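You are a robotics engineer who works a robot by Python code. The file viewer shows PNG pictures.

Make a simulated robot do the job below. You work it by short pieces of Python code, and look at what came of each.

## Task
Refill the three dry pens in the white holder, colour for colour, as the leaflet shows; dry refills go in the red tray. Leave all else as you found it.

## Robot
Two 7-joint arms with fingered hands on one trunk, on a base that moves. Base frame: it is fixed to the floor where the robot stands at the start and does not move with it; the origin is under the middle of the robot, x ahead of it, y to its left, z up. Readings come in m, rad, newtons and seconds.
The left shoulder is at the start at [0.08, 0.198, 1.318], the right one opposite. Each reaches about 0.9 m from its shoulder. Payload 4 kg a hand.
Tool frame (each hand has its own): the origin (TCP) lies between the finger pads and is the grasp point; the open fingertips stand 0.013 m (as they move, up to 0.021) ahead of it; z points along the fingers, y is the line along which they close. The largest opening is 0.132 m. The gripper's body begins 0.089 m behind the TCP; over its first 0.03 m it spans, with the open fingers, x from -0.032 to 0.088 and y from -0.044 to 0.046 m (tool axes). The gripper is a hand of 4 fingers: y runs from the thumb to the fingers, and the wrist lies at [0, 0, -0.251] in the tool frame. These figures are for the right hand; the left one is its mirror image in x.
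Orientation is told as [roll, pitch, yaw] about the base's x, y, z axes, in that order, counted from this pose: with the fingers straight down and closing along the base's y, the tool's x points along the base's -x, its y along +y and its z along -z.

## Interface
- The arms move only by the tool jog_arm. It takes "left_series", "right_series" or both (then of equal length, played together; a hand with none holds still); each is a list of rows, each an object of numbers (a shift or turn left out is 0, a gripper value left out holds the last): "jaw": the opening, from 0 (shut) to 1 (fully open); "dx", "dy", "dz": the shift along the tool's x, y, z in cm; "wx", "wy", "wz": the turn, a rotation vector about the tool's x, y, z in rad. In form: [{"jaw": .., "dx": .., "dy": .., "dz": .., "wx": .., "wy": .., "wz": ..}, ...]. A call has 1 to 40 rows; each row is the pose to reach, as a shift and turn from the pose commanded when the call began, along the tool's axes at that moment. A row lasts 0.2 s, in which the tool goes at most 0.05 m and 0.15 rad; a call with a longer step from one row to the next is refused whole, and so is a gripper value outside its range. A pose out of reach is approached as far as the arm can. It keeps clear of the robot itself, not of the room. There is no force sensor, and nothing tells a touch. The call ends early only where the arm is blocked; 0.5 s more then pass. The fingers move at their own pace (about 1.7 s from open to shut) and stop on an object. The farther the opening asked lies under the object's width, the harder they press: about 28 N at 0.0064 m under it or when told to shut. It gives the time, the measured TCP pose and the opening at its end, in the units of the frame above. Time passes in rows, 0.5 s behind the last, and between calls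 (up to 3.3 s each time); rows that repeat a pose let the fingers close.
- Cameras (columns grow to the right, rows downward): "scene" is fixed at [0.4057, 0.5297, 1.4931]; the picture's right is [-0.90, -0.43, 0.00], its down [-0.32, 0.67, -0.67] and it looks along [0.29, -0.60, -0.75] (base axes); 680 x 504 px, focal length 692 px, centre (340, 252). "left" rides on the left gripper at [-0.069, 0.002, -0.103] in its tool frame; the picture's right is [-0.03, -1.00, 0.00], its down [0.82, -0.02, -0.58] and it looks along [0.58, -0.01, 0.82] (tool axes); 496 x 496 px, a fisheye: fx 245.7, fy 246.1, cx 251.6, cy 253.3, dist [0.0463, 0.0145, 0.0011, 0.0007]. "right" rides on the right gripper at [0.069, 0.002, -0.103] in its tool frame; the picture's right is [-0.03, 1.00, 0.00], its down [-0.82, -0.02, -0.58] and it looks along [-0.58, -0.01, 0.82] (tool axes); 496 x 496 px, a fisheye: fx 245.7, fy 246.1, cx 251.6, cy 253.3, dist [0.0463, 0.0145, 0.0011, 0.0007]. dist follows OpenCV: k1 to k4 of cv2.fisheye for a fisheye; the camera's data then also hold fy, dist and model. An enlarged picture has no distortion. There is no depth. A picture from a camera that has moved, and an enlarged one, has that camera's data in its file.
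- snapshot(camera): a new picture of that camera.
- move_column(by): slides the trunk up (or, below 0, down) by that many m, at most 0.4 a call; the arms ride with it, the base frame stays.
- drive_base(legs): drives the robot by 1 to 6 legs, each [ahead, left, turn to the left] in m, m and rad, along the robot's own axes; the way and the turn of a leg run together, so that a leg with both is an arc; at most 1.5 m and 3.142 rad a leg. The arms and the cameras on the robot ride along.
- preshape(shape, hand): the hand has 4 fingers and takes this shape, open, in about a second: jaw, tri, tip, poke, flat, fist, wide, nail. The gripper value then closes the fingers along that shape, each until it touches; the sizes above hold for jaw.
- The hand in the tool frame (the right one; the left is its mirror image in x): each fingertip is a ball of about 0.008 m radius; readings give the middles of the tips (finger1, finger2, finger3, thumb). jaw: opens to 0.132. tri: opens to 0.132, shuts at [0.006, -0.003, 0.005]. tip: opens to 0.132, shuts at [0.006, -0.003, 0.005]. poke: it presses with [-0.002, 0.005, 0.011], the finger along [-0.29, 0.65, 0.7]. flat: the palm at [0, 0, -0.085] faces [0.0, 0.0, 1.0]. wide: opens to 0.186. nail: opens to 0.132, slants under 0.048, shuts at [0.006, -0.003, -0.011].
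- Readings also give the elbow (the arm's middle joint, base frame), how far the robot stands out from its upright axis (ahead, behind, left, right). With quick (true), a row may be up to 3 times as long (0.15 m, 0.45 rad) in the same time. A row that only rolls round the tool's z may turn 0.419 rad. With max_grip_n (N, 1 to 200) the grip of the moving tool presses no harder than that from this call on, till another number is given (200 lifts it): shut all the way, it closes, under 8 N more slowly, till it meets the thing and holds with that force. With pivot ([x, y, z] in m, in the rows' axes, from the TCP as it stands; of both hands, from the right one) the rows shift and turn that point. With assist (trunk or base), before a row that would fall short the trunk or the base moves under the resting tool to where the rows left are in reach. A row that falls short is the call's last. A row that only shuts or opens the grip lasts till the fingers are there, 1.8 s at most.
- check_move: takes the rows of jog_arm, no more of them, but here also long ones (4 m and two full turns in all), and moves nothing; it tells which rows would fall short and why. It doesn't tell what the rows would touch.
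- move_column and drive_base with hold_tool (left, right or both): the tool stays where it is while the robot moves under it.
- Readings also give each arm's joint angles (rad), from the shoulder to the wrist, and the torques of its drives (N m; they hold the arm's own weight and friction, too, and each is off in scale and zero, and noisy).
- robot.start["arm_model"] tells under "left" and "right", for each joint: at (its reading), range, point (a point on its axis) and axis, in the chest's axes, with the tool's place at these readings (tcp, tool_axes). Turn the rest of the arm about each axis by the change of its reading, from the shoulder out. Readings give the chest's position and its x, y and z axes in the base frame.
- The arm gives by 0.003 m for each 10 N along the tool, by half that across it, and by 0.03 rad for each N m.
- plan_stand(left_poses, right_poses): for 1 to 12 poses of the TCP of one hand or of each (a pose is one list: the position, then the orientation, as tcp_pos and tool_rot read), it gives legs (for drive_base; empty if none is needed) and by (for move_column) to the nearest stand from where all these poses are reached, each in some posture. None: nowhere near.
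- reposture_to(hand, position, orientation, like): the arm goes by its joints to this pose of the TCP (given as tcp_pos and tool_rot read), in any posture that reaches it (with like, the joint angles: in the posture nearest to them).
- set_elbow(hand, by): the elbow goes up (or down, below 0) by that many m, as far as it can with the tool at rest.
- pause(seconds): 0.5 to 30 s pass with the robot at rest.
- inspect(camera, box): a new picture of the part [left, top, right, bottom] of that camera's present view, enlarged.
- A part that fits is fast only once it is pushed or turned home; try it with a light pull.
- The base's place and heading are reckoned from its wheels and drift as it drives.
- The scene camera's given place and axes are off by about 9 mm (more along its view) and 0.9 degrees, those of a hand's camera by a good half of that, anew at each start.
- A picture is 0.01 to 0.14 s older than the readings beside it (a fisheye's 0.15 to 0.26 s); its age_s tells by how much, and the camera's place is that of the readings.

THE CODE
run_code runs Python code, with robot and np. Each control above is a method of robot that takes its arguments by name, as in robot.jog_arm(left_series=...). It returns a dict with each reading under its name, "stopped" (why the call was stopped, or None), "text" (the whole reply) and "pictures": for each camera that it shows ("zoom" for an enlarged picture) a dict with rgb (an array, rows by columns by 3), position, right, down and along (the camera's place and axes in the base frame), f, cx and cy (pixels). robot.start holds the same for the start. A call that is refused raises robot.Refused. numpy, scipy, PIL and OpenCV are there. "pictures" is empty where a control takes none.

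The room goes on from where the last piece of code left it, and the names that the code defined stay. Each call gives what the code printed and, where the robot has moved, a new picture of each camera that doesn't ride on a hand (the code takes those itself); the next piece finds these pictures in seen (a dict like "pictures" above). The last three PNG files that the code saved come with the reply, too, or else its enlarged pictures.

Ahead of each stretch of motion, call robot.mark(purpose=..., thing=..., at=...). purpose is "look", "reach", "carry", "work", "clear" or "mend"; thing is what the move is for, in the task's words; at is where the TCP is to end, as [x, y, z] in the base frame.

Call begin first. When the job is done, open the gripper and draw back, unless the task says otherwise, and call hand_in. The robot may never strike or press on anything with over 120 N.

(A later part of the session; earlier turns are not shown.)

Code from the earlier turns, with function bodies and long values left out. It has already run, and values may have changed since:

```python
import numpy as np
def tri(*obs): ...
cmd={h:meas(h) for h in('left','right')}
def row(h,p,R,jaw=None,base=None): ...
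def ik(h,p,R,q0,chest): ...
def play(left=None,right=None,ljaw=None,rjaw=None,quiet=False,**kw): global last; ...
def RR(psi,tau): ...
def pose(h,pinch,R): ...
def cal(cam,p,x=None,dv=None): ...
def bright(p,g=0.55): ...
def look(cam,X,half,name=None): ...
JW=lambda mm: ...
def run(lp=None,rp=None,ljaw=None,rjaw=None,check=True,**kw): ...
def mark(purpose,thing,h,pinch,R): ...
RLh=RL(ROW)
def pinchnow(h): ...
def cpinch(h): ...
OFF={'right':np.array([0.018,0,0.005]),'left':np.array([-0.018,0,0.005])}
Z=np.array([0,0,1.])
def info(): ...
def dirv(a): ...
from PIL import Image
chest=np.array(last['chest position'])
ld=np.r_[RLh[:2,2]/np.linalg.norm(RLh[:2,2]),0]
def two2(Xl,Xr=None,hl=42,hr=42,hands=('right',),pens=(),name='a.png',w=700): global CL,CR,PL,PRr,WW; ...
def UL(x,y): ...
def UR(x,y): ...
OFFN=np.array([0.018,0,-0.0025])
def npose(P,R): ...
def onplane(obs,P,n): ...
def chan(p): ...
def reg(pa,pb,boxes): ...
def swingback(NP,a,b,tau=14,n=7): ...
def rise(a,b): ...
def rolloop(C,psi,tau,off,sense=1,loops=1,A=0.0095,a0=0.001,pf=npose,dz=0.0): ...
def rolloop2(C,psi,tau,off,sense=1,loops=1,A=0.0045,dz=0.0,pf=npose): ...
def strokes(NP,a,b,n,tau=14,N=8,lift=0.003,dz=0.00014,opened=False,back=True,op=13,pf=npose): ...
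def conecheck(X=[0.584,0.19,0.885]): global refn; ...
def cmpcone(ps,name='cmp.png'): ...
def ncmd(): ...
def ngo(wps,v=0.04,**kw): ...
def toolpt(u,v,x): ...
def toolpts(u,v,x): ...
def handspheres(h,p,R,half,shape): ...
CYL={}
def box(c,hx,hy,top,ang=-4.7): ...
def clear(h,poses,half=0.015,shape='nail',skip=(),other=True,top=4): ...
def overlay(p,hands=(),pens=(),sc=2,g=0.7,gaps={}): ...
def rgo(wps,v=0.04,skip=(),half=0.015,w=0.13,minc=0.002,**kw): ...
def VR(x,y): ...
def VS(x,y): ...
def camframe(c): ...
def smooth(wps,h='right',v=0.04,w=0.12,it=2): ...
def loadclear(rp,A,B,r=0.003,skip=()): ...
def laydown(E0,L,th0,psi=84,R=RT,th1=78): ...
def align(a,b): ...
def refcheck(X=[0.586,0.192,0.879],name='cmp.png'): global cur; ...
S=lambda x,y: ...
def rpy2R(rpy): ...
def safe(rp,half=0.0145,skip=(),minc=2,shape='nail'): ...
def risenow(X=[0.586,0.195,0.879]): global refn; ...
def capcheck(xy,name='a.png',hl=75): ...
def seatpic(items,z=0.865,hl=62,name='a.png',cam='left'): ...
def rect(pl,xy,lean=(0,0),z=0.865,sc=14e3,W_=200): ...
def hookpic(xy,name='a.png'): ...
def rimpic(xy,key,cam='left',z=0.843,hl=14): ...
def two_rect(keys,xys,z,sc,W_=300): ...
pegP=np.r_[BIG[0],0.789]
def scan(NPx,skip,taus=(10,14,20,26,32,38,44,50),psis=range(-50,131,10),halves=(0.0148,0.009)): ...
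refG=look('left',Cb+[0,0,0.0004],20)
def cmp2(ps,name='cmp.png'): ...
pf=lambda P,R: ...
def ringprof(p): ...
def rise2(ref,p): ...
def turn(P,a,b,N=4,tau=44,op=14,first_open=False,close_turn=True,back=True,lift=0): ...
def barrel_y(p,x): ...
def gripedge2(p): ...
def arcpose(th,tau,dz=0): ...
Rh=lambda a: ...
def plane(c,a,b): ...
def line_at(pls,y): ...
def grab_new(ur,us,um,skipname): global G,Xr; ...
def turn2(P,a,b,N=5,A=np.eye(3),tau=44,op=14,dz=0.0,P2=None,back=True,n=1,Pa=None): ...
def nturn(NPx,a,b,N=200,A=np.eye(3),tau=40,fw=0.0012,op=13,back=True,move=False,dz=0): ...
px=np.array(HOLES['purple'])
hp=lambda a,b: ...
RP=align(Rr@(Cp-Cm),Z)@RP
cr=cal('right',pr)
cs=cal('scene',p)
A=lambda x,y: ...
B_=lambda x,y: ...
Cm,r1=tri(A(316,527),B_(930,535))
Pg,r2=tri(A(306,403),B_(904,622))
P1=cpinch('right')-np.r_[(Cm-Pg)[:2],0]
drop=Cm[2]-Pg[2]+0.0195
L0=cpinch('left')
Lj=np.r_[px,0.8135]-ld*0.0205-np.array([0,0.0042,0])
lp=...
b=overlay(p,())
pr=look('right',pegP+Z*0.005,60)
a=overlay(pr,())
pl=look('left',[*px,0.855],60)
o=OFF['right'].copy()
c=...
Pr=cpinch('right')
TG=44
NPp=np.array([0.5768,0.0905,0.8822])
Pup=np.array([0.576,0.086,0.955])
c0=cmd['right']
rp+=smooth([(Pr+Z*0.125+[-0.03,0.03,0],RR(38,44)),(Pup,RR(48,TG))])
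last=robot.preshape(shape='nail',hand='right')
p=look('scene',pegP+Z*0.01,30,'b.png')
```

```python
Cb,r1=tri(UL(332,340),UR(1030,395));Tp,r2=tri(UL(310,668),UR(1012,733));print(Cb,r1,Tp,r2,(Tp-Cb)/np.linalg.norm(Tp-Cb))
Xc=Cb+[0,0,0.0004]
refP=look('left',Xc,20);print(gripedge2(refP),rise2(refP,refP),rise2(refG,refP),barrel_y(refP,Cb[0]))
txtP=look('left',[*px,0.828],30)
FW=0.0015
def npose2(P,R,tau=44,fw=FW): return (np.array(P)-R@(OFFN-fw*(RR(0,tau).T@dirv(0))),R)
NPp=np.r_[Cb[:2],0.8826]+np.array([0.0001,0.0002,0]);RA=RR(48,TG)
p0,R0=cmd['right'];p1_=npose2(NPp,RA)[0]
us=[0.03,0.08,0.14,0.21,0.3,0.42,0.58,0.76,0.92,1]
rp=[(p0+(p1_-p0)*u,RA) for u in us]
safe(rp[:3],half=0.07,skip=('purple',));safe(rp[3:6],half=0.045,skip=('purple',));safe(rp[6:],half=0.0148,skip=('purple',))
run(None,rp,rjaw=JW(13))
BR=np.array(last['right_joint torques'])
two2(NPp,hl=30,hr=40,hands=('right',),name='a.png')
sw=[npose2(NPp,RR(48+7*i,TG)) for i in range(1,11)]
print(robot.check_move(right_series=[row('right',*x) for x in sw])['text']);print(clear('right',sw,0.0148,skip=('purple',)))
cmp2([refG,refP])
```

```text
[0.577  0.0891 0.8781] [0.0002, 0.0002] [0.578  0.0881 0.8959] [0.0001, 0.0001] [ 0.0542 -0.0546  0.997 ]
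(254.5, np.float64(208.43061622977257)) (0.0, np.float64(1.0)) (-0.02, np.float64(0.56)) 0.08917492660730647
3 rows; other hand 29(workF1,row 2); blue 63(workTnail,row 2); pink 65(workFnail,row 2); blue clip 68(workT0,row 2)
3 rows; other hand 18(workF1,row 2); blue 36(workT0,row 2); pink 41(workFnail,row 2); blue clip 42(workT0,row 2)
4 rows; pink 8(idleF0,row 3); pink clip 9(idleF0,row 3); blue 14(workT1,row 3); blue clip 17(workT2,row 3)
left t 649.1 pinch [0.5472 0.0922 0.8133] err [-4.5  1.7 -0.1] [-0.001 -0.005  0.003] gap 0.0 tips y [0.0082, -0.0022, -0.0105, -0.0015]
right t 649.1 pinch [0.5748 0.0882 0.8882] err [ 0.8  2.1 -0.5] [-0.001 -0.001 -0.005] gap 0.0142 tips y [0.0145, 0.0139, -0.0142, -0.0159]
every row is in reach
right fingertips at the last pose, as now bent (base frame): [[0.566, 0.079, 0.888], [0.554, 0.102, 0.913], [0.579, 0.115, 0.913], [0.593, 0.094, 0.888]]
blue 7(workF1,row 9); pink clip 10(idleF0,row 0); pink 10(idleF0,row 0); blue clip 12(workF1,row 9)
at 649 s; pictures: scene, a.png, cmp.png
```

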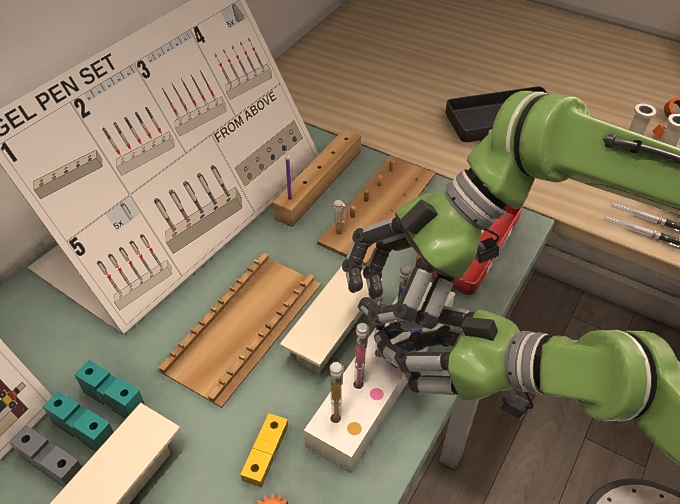

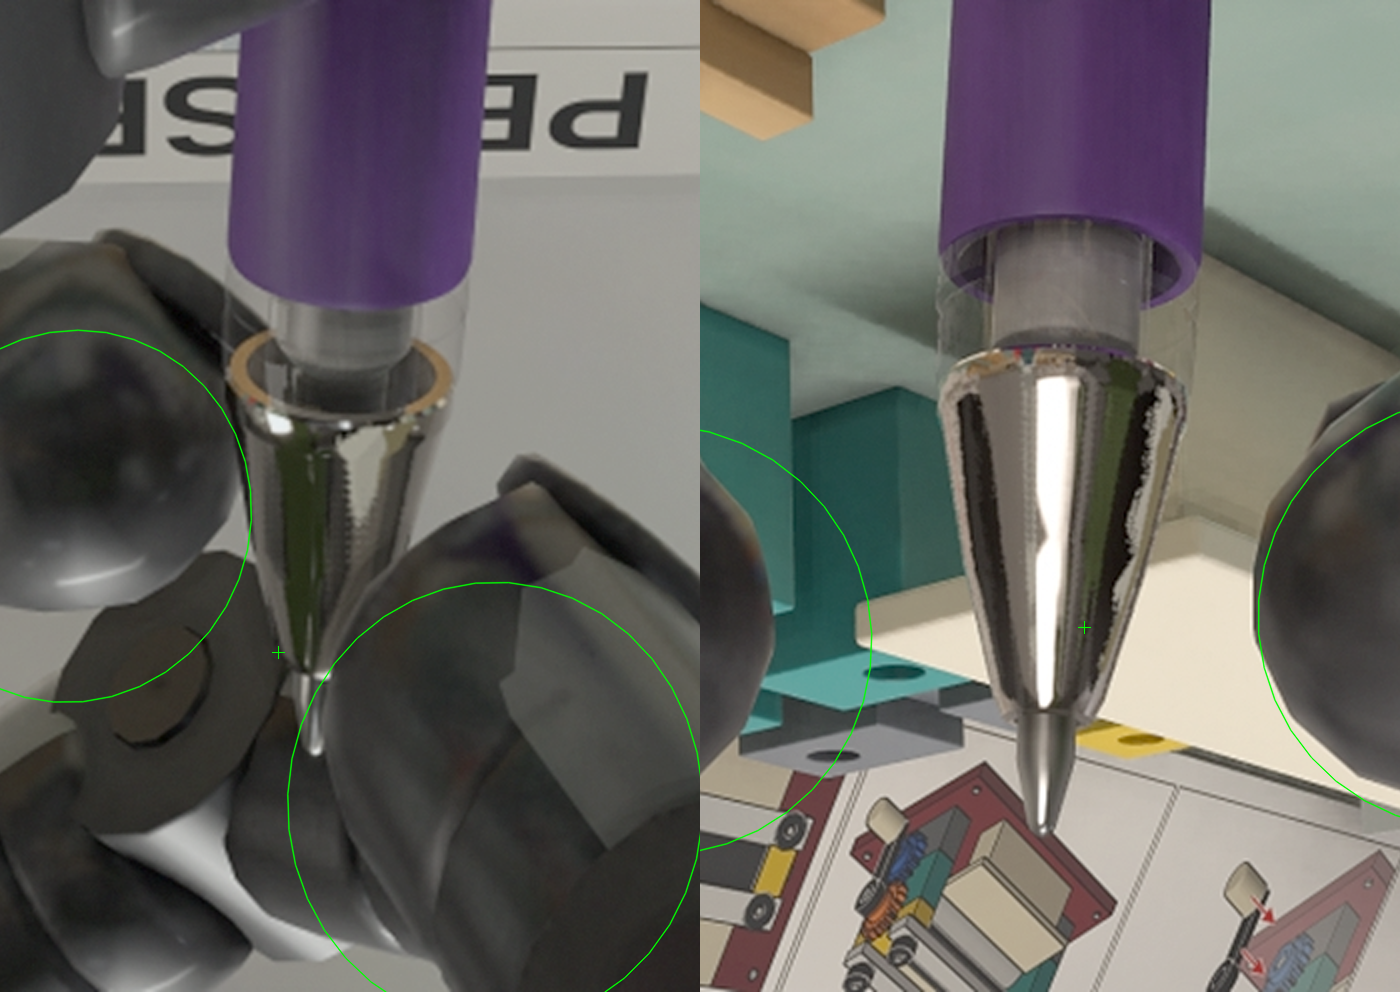

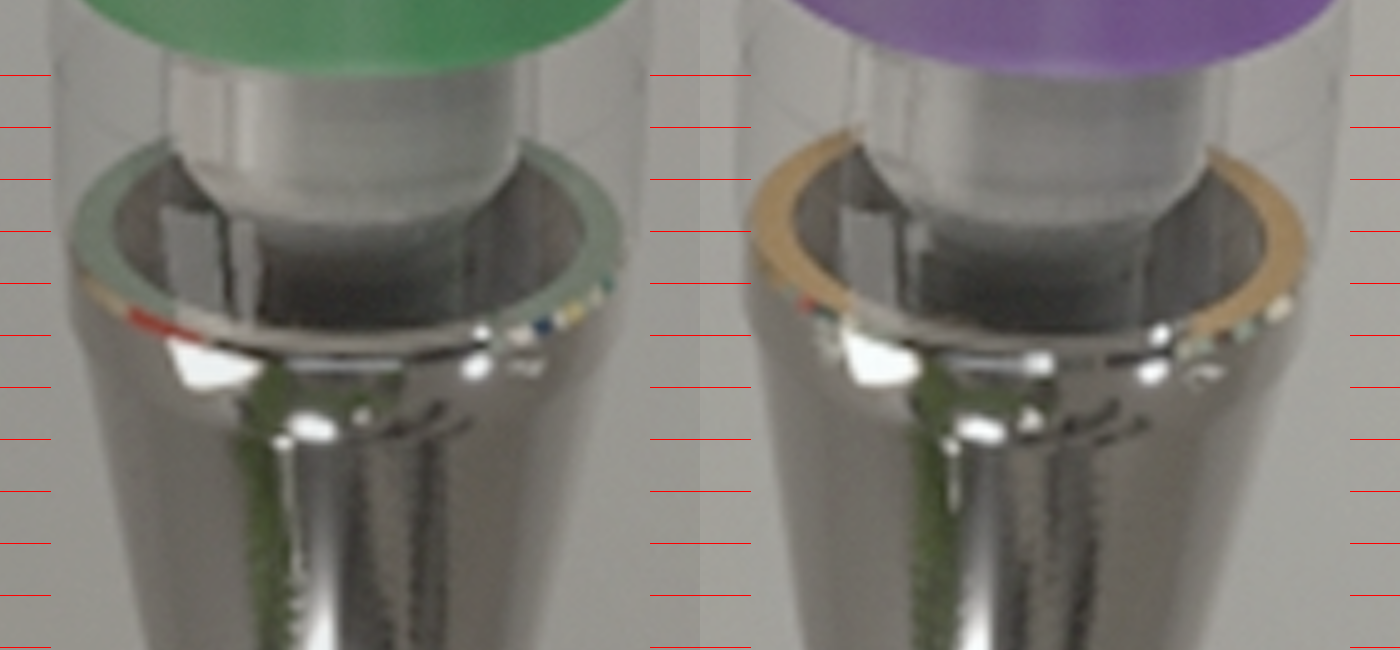

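```python
two2(NPp,hl=30,hr=40,hands=('right',),name='a.png');print(pinchnow('right'),cpinch('right'))
```

```text
[0.5732 0.0867 0.8888] [0.5742 0.086  0.8887]
at 649 s; pictures: a.png
```

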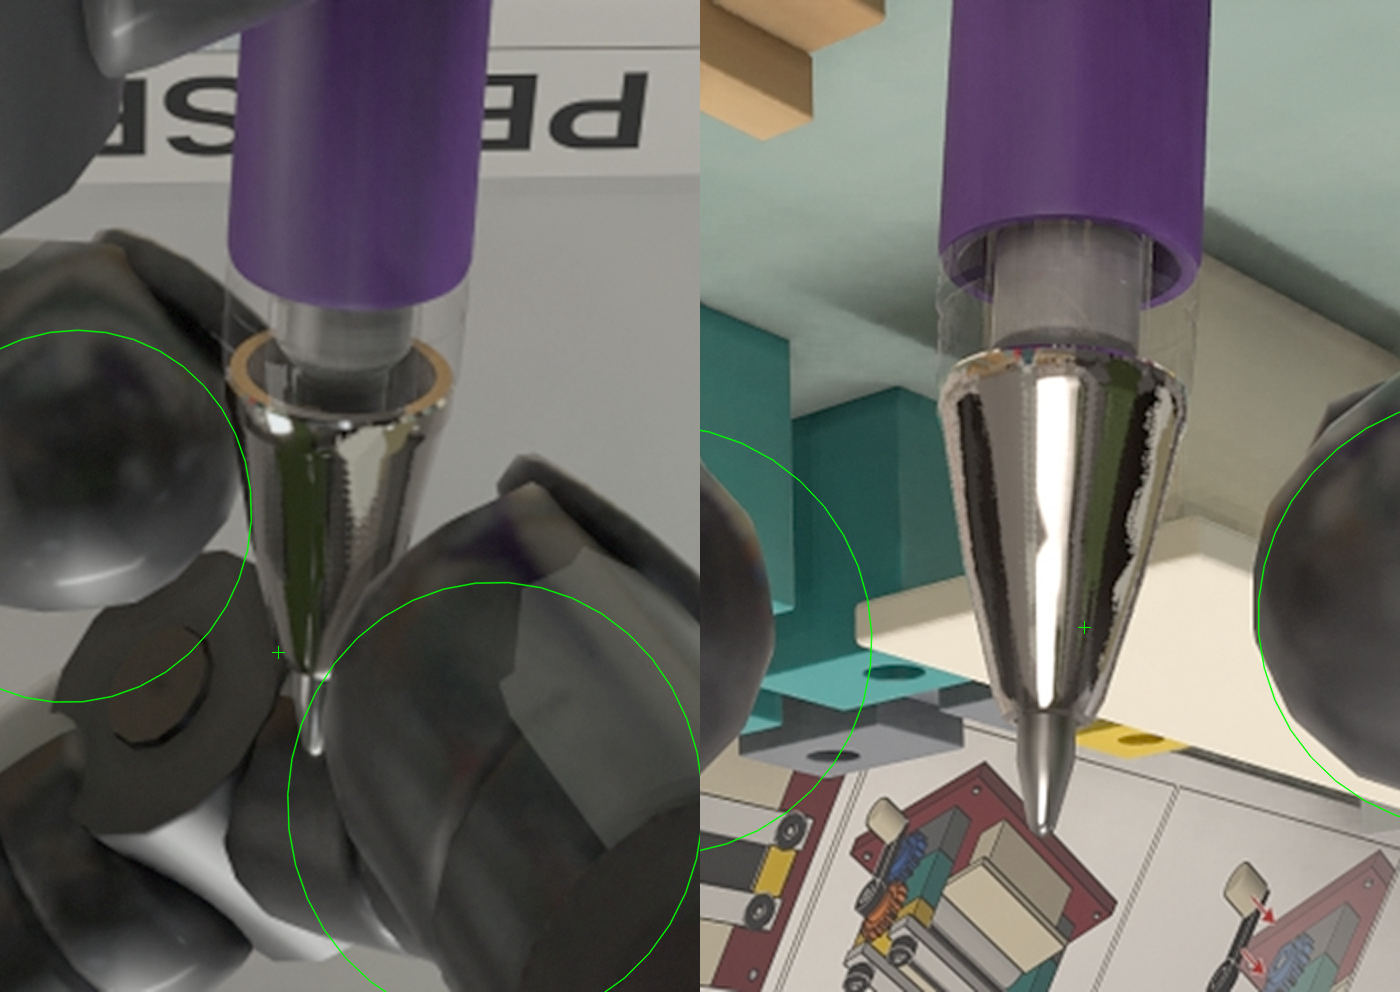

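```python
robot.mark(purpose='work',thing='purple pen cone: unscrew',at=list(map(float,npose2(NPp,RR(114,TG))[0])))
rp=[cmd['right']]+[npose2(NPp+Z*0.00002*i,RR(48+8.25*i,TG)) for i in range(1,9)]
run(None,rp,rjaw=0,max_grip_n=200)
info()
two2(NPp,hl=30,hr=40,hands=(),name='a.png')
p1=look('left',Xc,20);print(rise2(refP,p1),barrel_y(p1,0.577));cmp2([refP,p1])
txtB=look('left',[*px,0.828],30)
Image.fromarray(np.hstack([bright(txtP,0.6),bright(txtB,0.6)])).save('c.png')
```

```text
left t 652.3 pinch [0.5488 0.0937 0.8129] err [-2.9  3.2 -0.5] [-0.004 -0.005 -0.   ] gap 0.0 tips y [0.008, -0.0022, -0.0105, -0.0002]
right t 652.3 pinch [0.5756 0.0932 0.892 ] err [-3.3  8.   3.2] [ 0.004  0.    -0.001] gap 0.0002 tips y [0.0043, 0.0031, -0.0052, -0.0033]
tips [  8.    7.2  -2.2   0.9 -10.5   6.2  -0.2   3.4] [  4.3 -11.7   3.1 -10.9  -5.2 -11.1  -3.3 -11.3]
F L [ 3.3 -1.9  1.2] R [ 10.3 -14.4  -4.4]
[0.5475 0.0933 0.8145] [0.5767 0.0938 0.8923]
(0.12, np.float64(0.75)) 0.08744751884377984
at 652 s; pictures: scene, a.png, cmp.png, c.png
```

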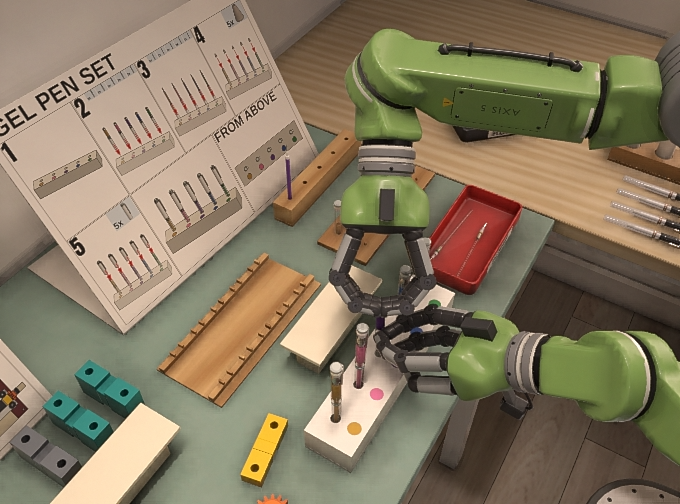

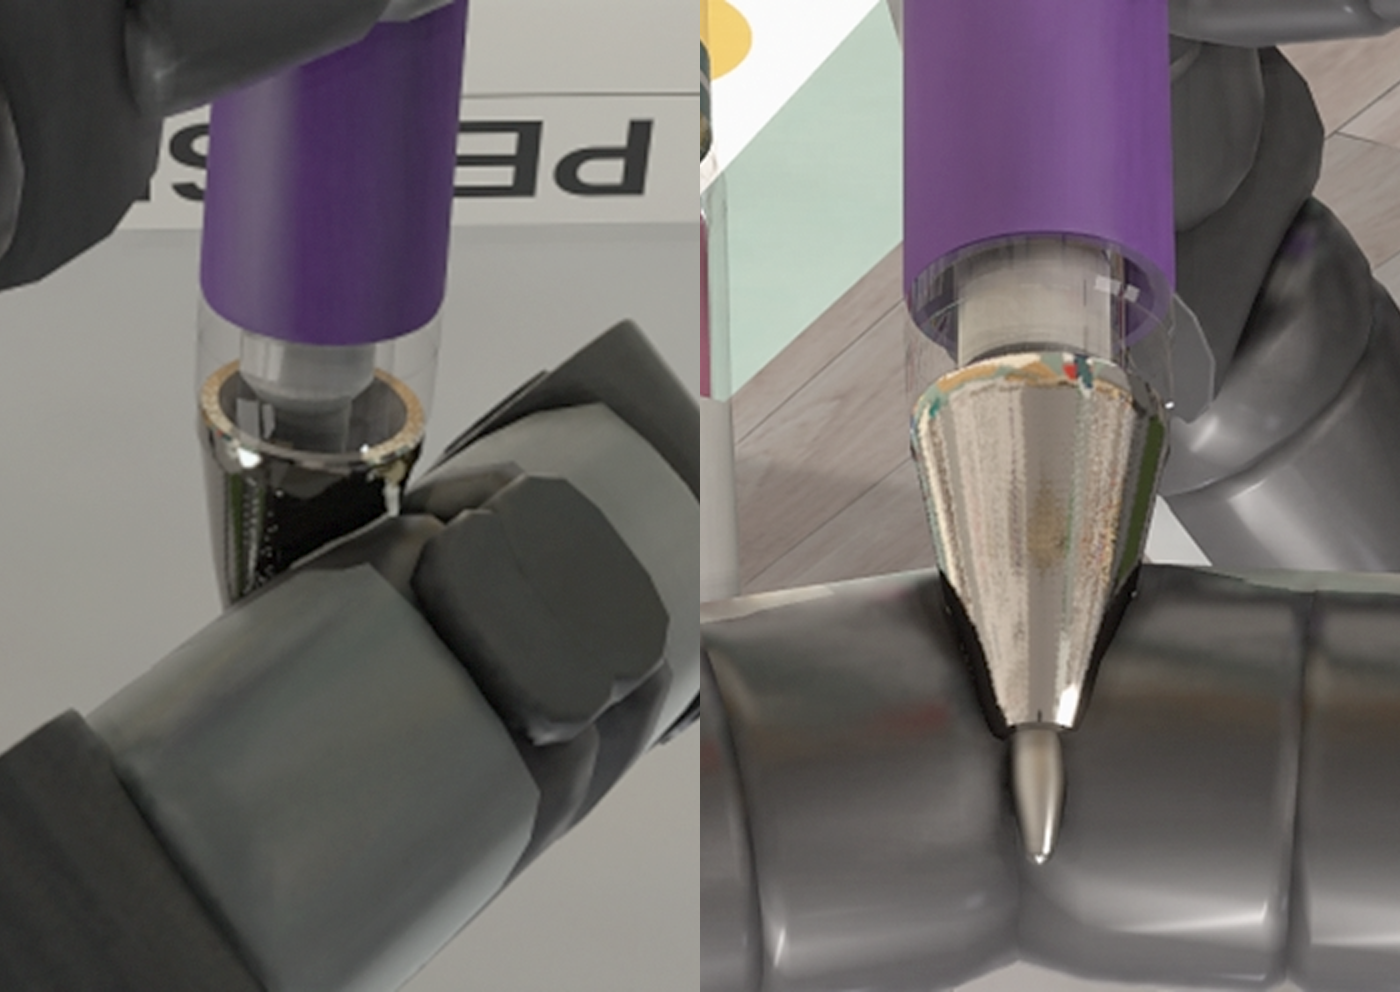

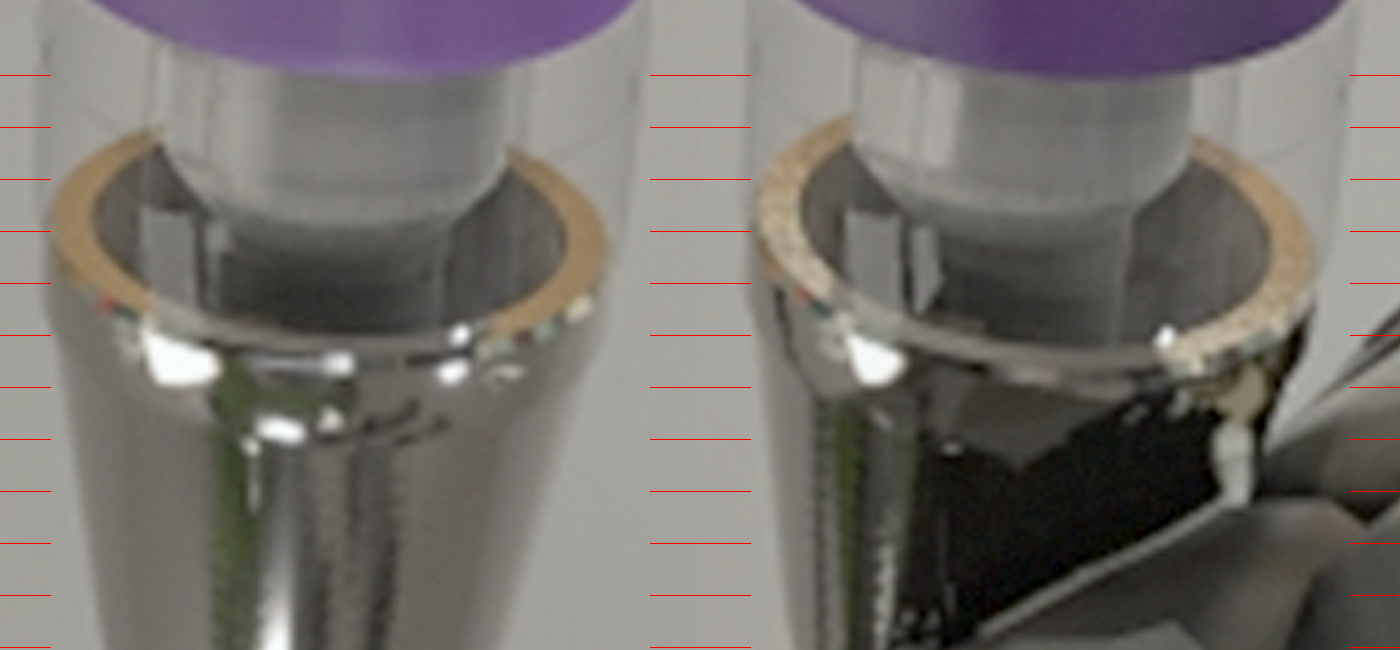

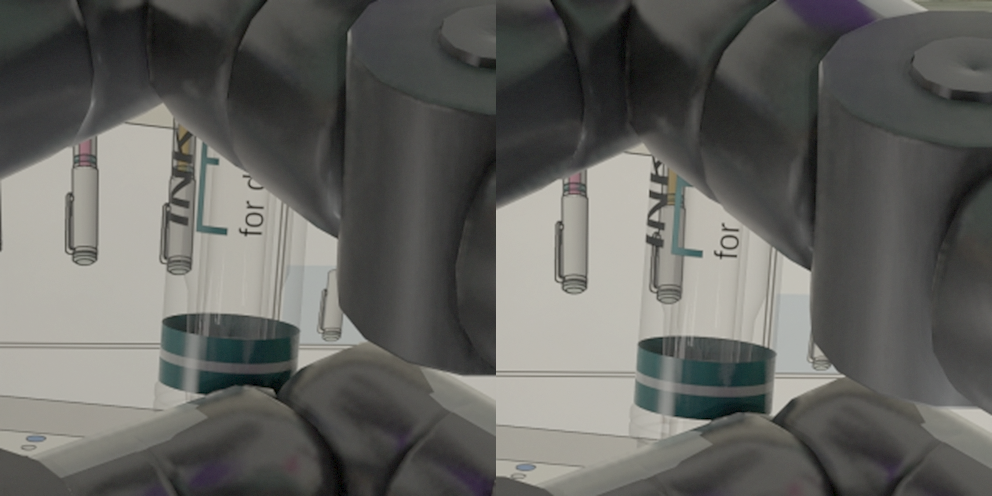

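```python
Pm=np.array([0.5762,0.0935,0.8918]);Rn=cmd['right'][1]
BP=np.array([0.5772,0.0885,0.8872])
rp=[pf(Pm,Rn),pf(Pm,Rn)]+[pf(Pm+(BP-Pm)*min(1,i/4),RR(114-68*i/9,44)) for i in range(1,10)]
print(clear('right',rp[:2],0.0148,skip=('purple',)))
safe(rp[2:],half=0.0148,skip=('purple',),minc=1)
robot.mark(purpose='mend',thing='purple pen cone: grip anew with the pads',at=list(map(float,rp[-1][0])))
run(None,rp,rjaw=[0]+[JW(14)]*10)
two2(BP-Z*0.003,hl=30,hr=40,hands=('right',),name='a.png');info()
p1=look('left',Xc,20);print(rise2(refP,p1),barrel_y(p1,0.577));cmp2([refP,p1])
```

```text
pink 8(idleTnail,row 0); pink clip 8(idleTnail,row 0); blue 15(workF2,row 0); blue clip 20(workF2,row 0)
9 rows; pink 5(idleF0,row 8); pink clip 6(idleF0,row 8); green 10(cam,row 3); green clip 10(cam,row 3)
left t 656.2 pinch [0.5489 0.0932 0.8127] err [-2.7  2.7 -0.7] [-0.003 -0.004  0.003] gap 0.0 tips y [0.008, -0.0032, -0.0105, 0.0022]
right t 656.2 pinch [0.577  0.09   0.8871] err [-0.2  1.5 -0.1] [-0.001  0.001 -0.001] gap 0.014 tips y [0.0162, 0.0152, -0.0148, -0.0145]
tips [  8.    7.2  -3.2   1.3 -10.5   6.2   2.2   0.8] [ 16.2 -10.7  15.2 -11.4 -14.8 -10.2 -14.5 -11.5]
F L [ 5.3 -2.9  0.3] R [-1.5 -1.2  1.3]
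[0.5486 0.0926 0.8143] [0.5777 0.0887 0.8869]
(0.05, np.float64(0.82)) 0.08769945380146665
at 656 s; pictures: scene, a.png, cmp.png
```

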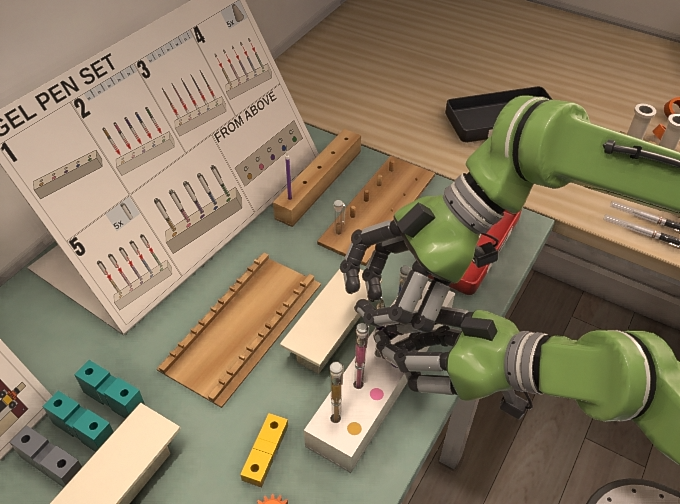

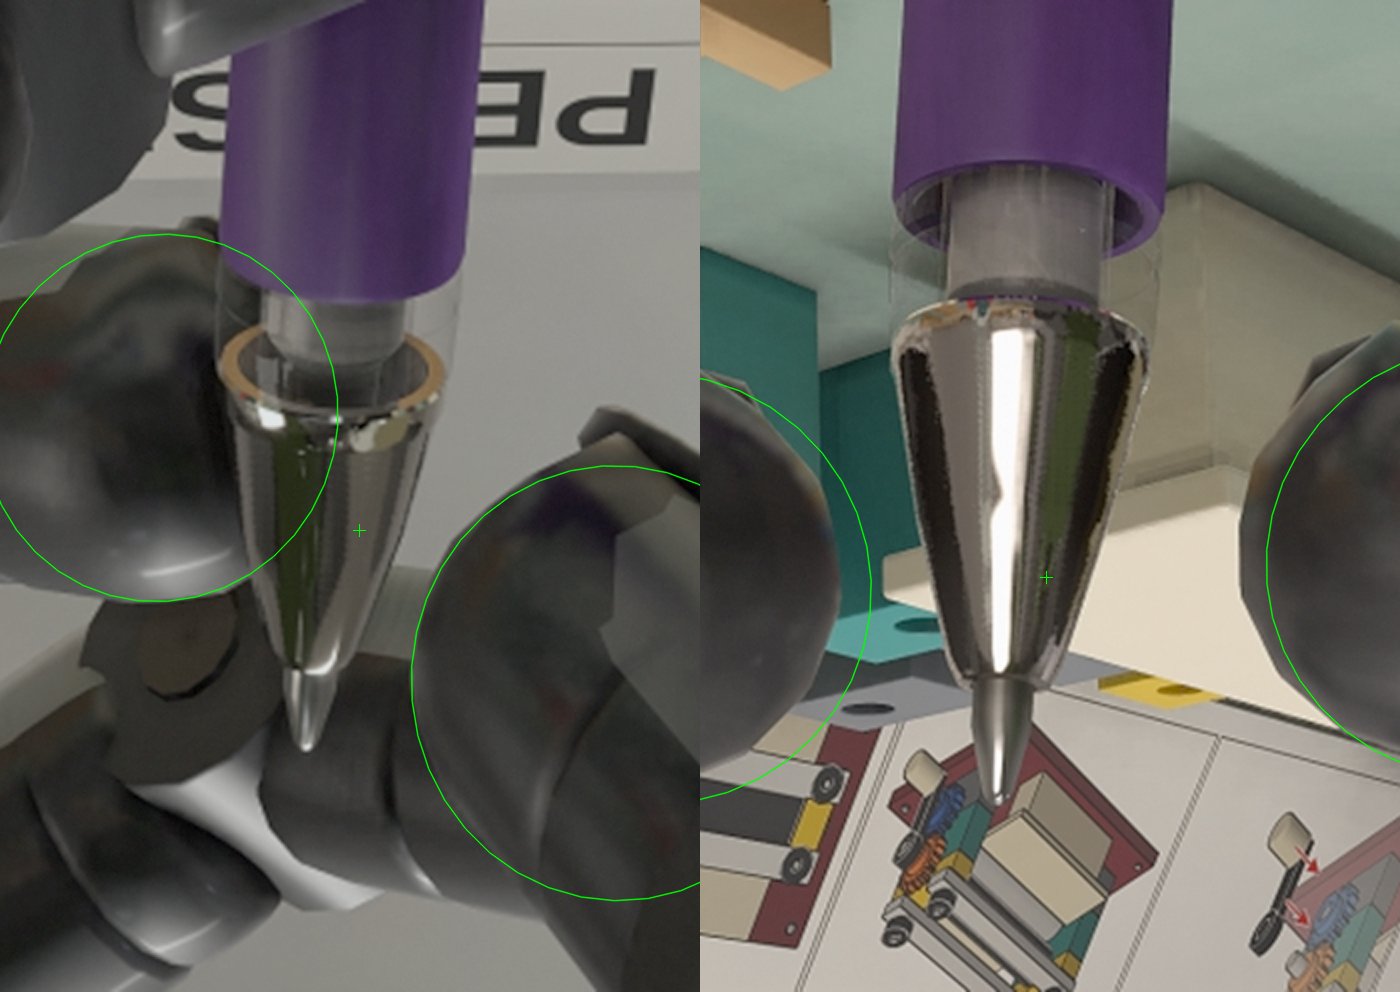

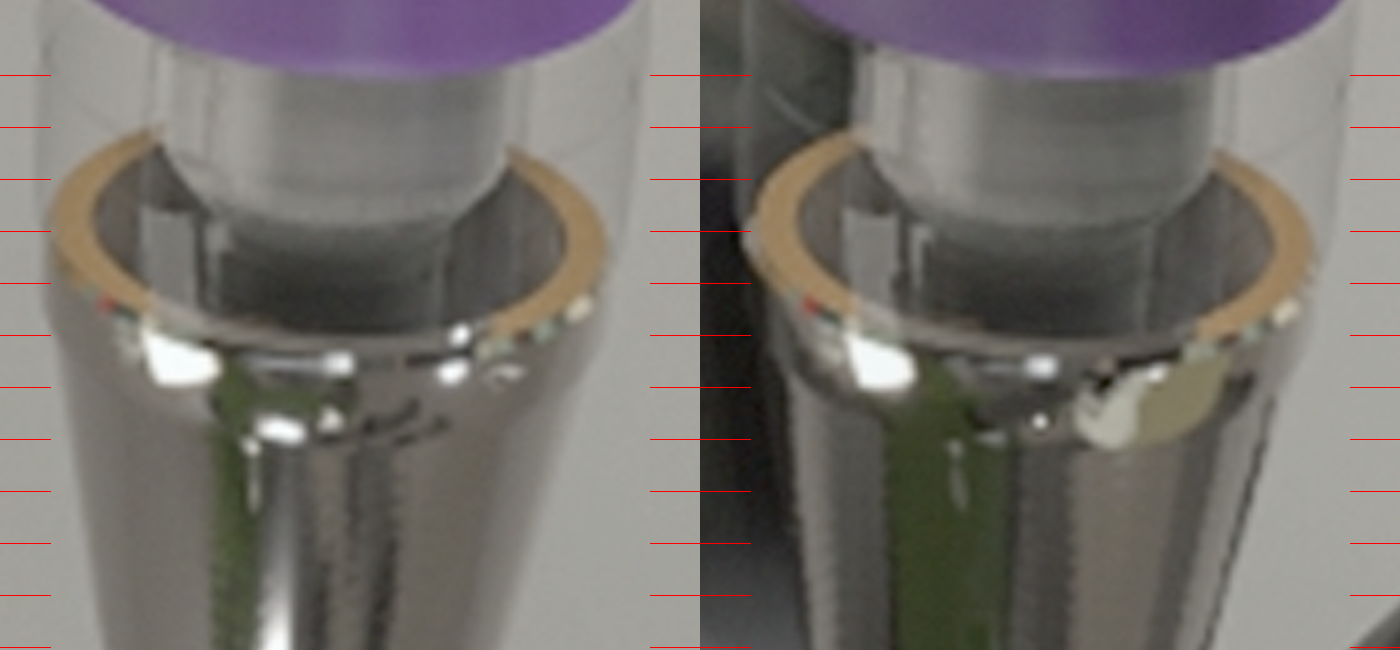

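```python
BP=np.array([0.5772,0.0872,0.8870])
mark('work','purple pen cone: unscrew','right',BP,RR(116,44))
print(clear('right',[pf(BP,RR(s,44)) for s in range(46,119,6)],0.0148,skip=('purple',)))
play(None,[pf(BP,RR(46,44))],None,[JW(14)],quiet=True)
turn2(BP,46,116,N=6,dz=0.0001)
two2(BP-Z*0.003,hl=30,hr=40,hands=('right',),name='a.png');info()
p1=look('left',Xc,20);print(rise2(refP,p1),barrel_y(p1,0.577));cmp2([refP,p1])
```

```text
pink 5(idleF0,row 0); pink clip 6(idleF0,row 0); blue 9(workF1,row 12); green clip 10(cam,row 6)
tips [  8.    7.2  -3.2   1.3 -10.5   6.2   2.2   0.8] [ 15.4 -11.1  14.7 -10.5 -14.8 -10.2 -14.5 -11.5]
F L [ 2.7 -2.7  1.2] R [-0.7 -0.7  0.6]
[0.5486 0.0926 0.8143] [0.5769 0.0869 0.8862]
(0.07, np.float64(0.83)) 0.0876783873161357
at 662 s; pictures: scene, a.png, cmp.png
```

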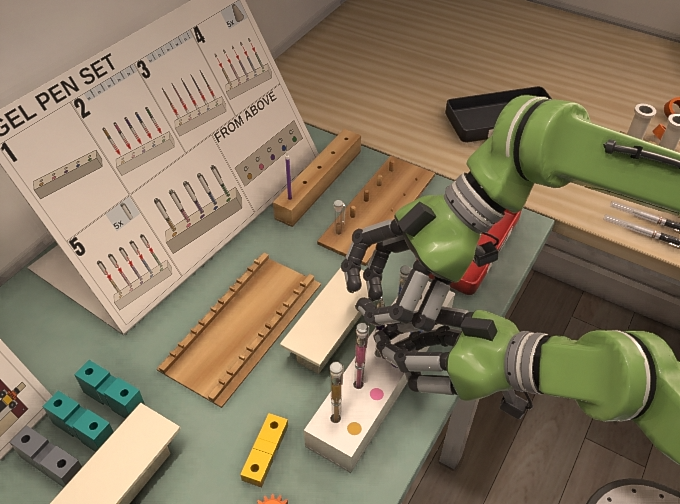

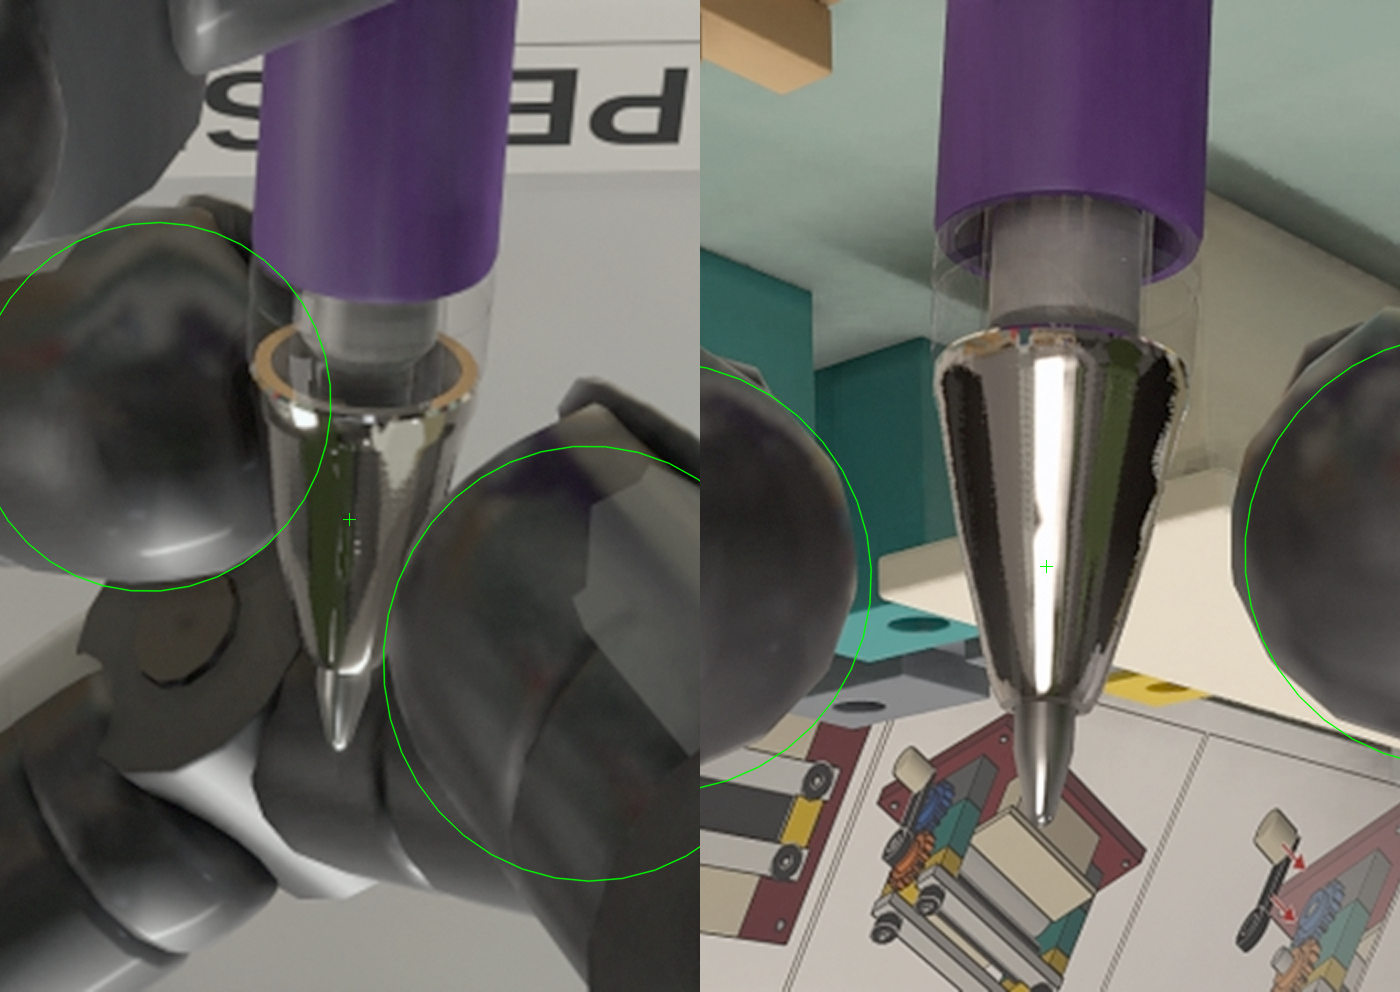

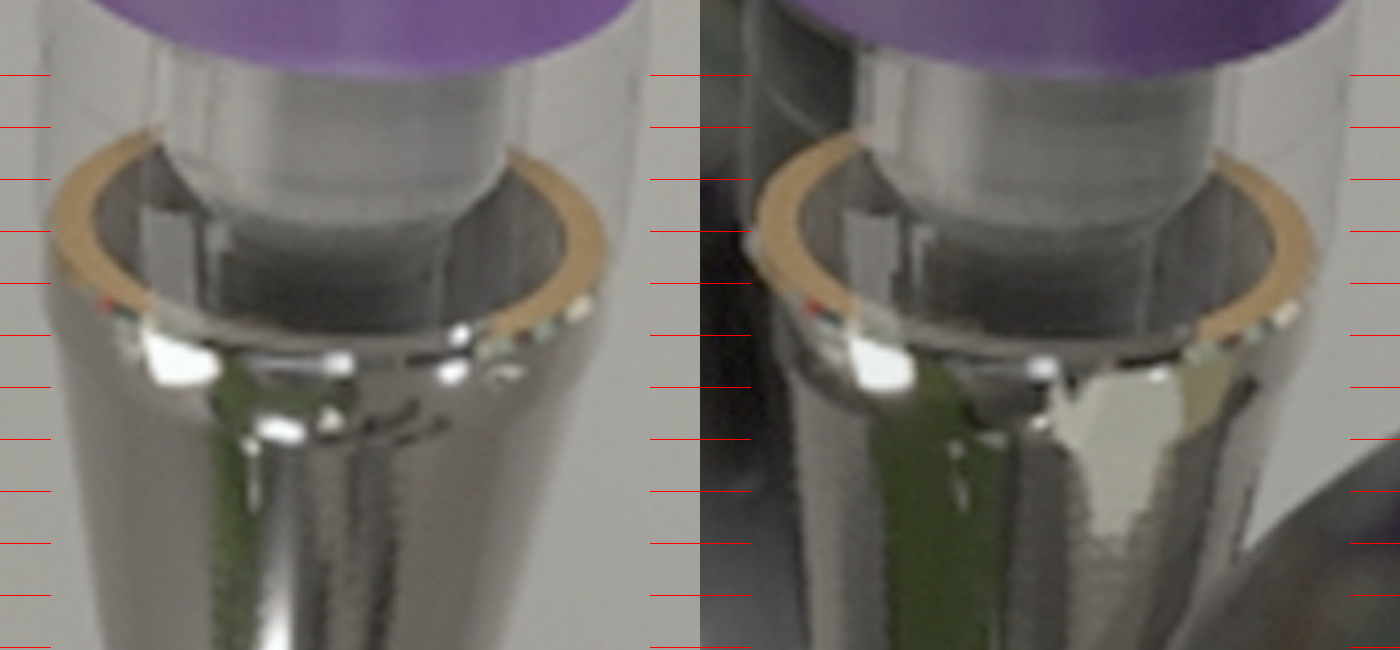

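```python
NPp=np.array([0.5769,0.0876,0.8824]);T2=42;FW=0.0008
ps=lambda psi,dz=0:npose2(NPp+Z*dz,RR(psi,T2),tau=T2,fw=FW)
print(clear('right',[ps(s) for s in range(48,119,6)],0.0148,skip=('purple',)))
robot.mark(purpose='work',thing='purple pen cone: unscrew',at=list(map(float,ps(114)[0])))
run(None,[ps(48),ps(48),ps(48)],rjaw=[JW(14),JW(14),0],max_grip_n=200)
info();print(cpinch('right'))
two2(NPp,hl=30,hr=40,hands=(),name='a.png')
```

```text
pink 8(idleF0,row 0); pink clip 9(idleF0,row 0); blue 9(workF1,row 11); other hand 15(workF0,row 11)
left t 664.0 pinch [0.5489 0.0932 0.8127] err [-2.7  2.7 -0.7] [-0.003 -0.004  0.003] gap 0.0 tips y [0.008, -0.0032, -0.0105, 0.0022]
right t 664.0 pinch [0.5727 0.0841 0.8896] err [-0.8  0.   0.9] [ 0.001  0.001 -0.005] gap 0.0004 tips y [0.0104, 0.0051, -0.0053, -0.0079]
tips [  8.    7.2  -3.2   1.3 -10.5   6.2   2.2   0.8] [ 10.4 -11.8   5.1 -12.3  -5.3 -12.9  -7.9 -11. ]
F L [ 6.6 -3.3 -1.5] R [ 0.4 -1.1  0.9]
[0.5486 0.0926 0.8143] [0.5727 0.0833 0.8885]
[0.5736 0.084  0.8887]
at 664 s; pictures: scene, a.png
```

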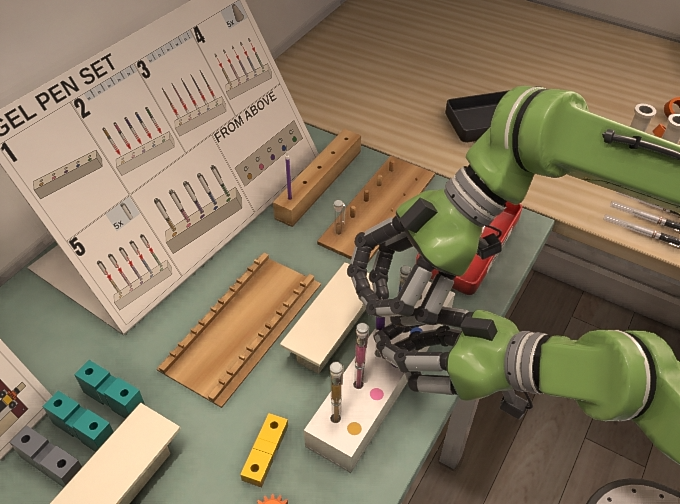

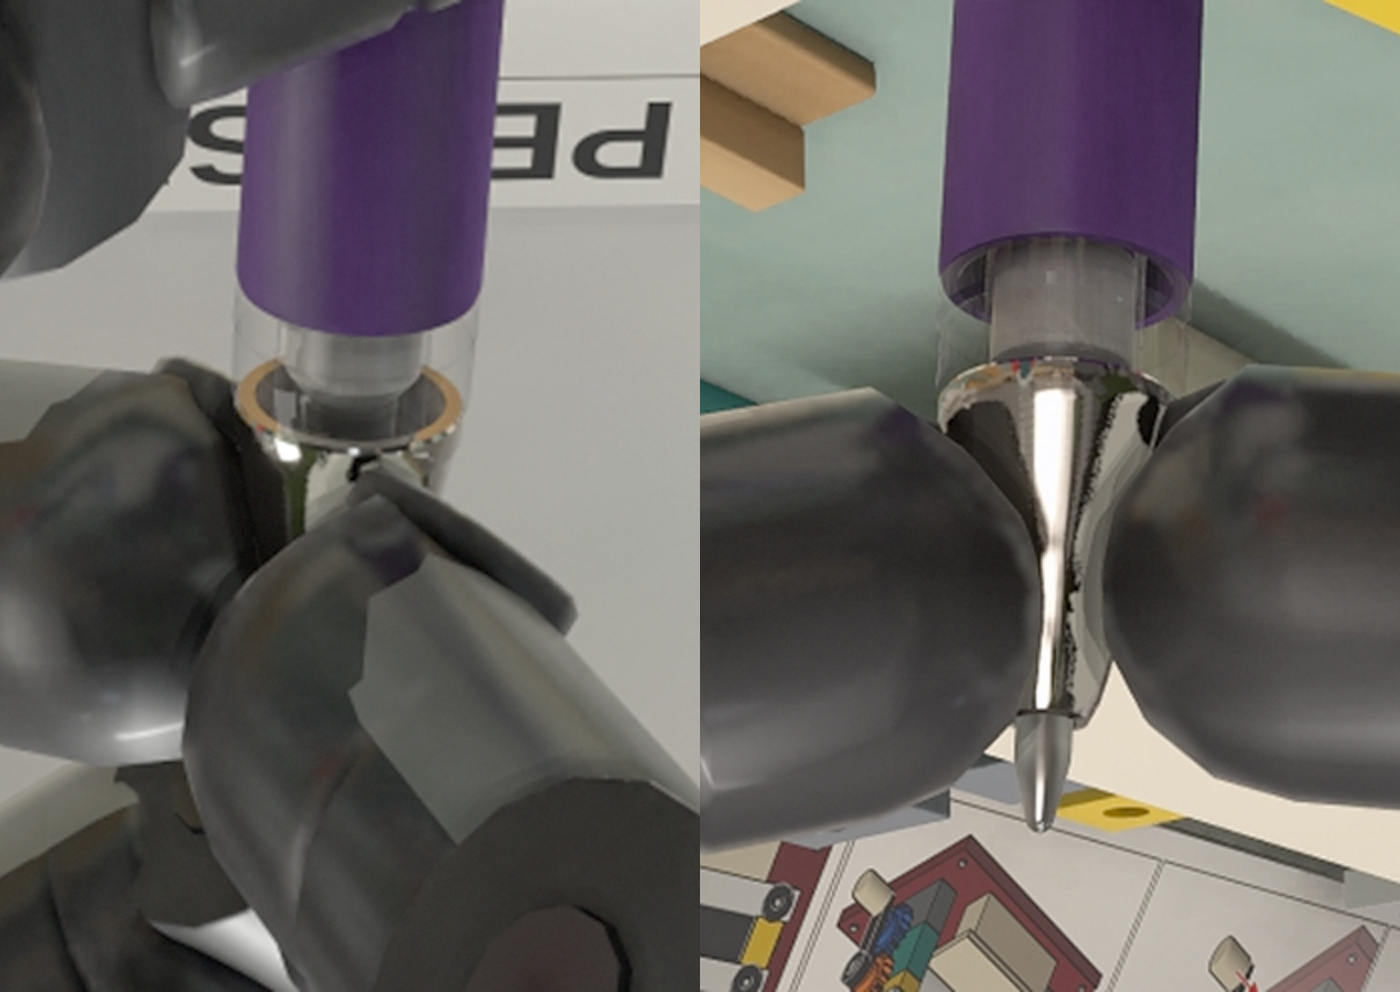

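```python
run(None,[ps(48+7.5*i,0.00002*i) for i in range(1,9)],rjaw=0,max_grip_n=200)
info()
two2(NPp,hl=30,hr=40,hands=(),name='a.png')
p1=look('left',Xc,20);print(rise2(refP,p1),barrel_y(p1,0.577));cmp2([refP,p1])
```

```text
left t 666.8 pinch [0.5487 0.0936 0.8124] err [-2.9  3.1 -1. ] [-0.003 -0.003  0.004] gap 0.0 tips y [0.009, -0.0032, -0.0105, 0.0003]
right t 666.8 pinch [0.5776 0.0823 0.8895] err [-0.7 -0.6  0.5] [-0.007  0.001 -0.004] gap 0.0 tips y [0.007, 0.0052, -0.0053, -0.003]
tips [  9.    8.5  -3.2   1.3 -10.5   7.7   0.3   3. ] [  7.  -12.5   5.2 -11.7  -5.3 -12.9  -3.  -13.5]
F L [ 4.4 -5.1  0.5] R [-0.   2.1  3.1]
[0.5461 0.0942 0.8133] [0.5773 0.082  0.8892]
(0.2, np.float64(0.75)) 0.09155205429536611
at 667 s; pictures: scene, a.png, cmp.png
```

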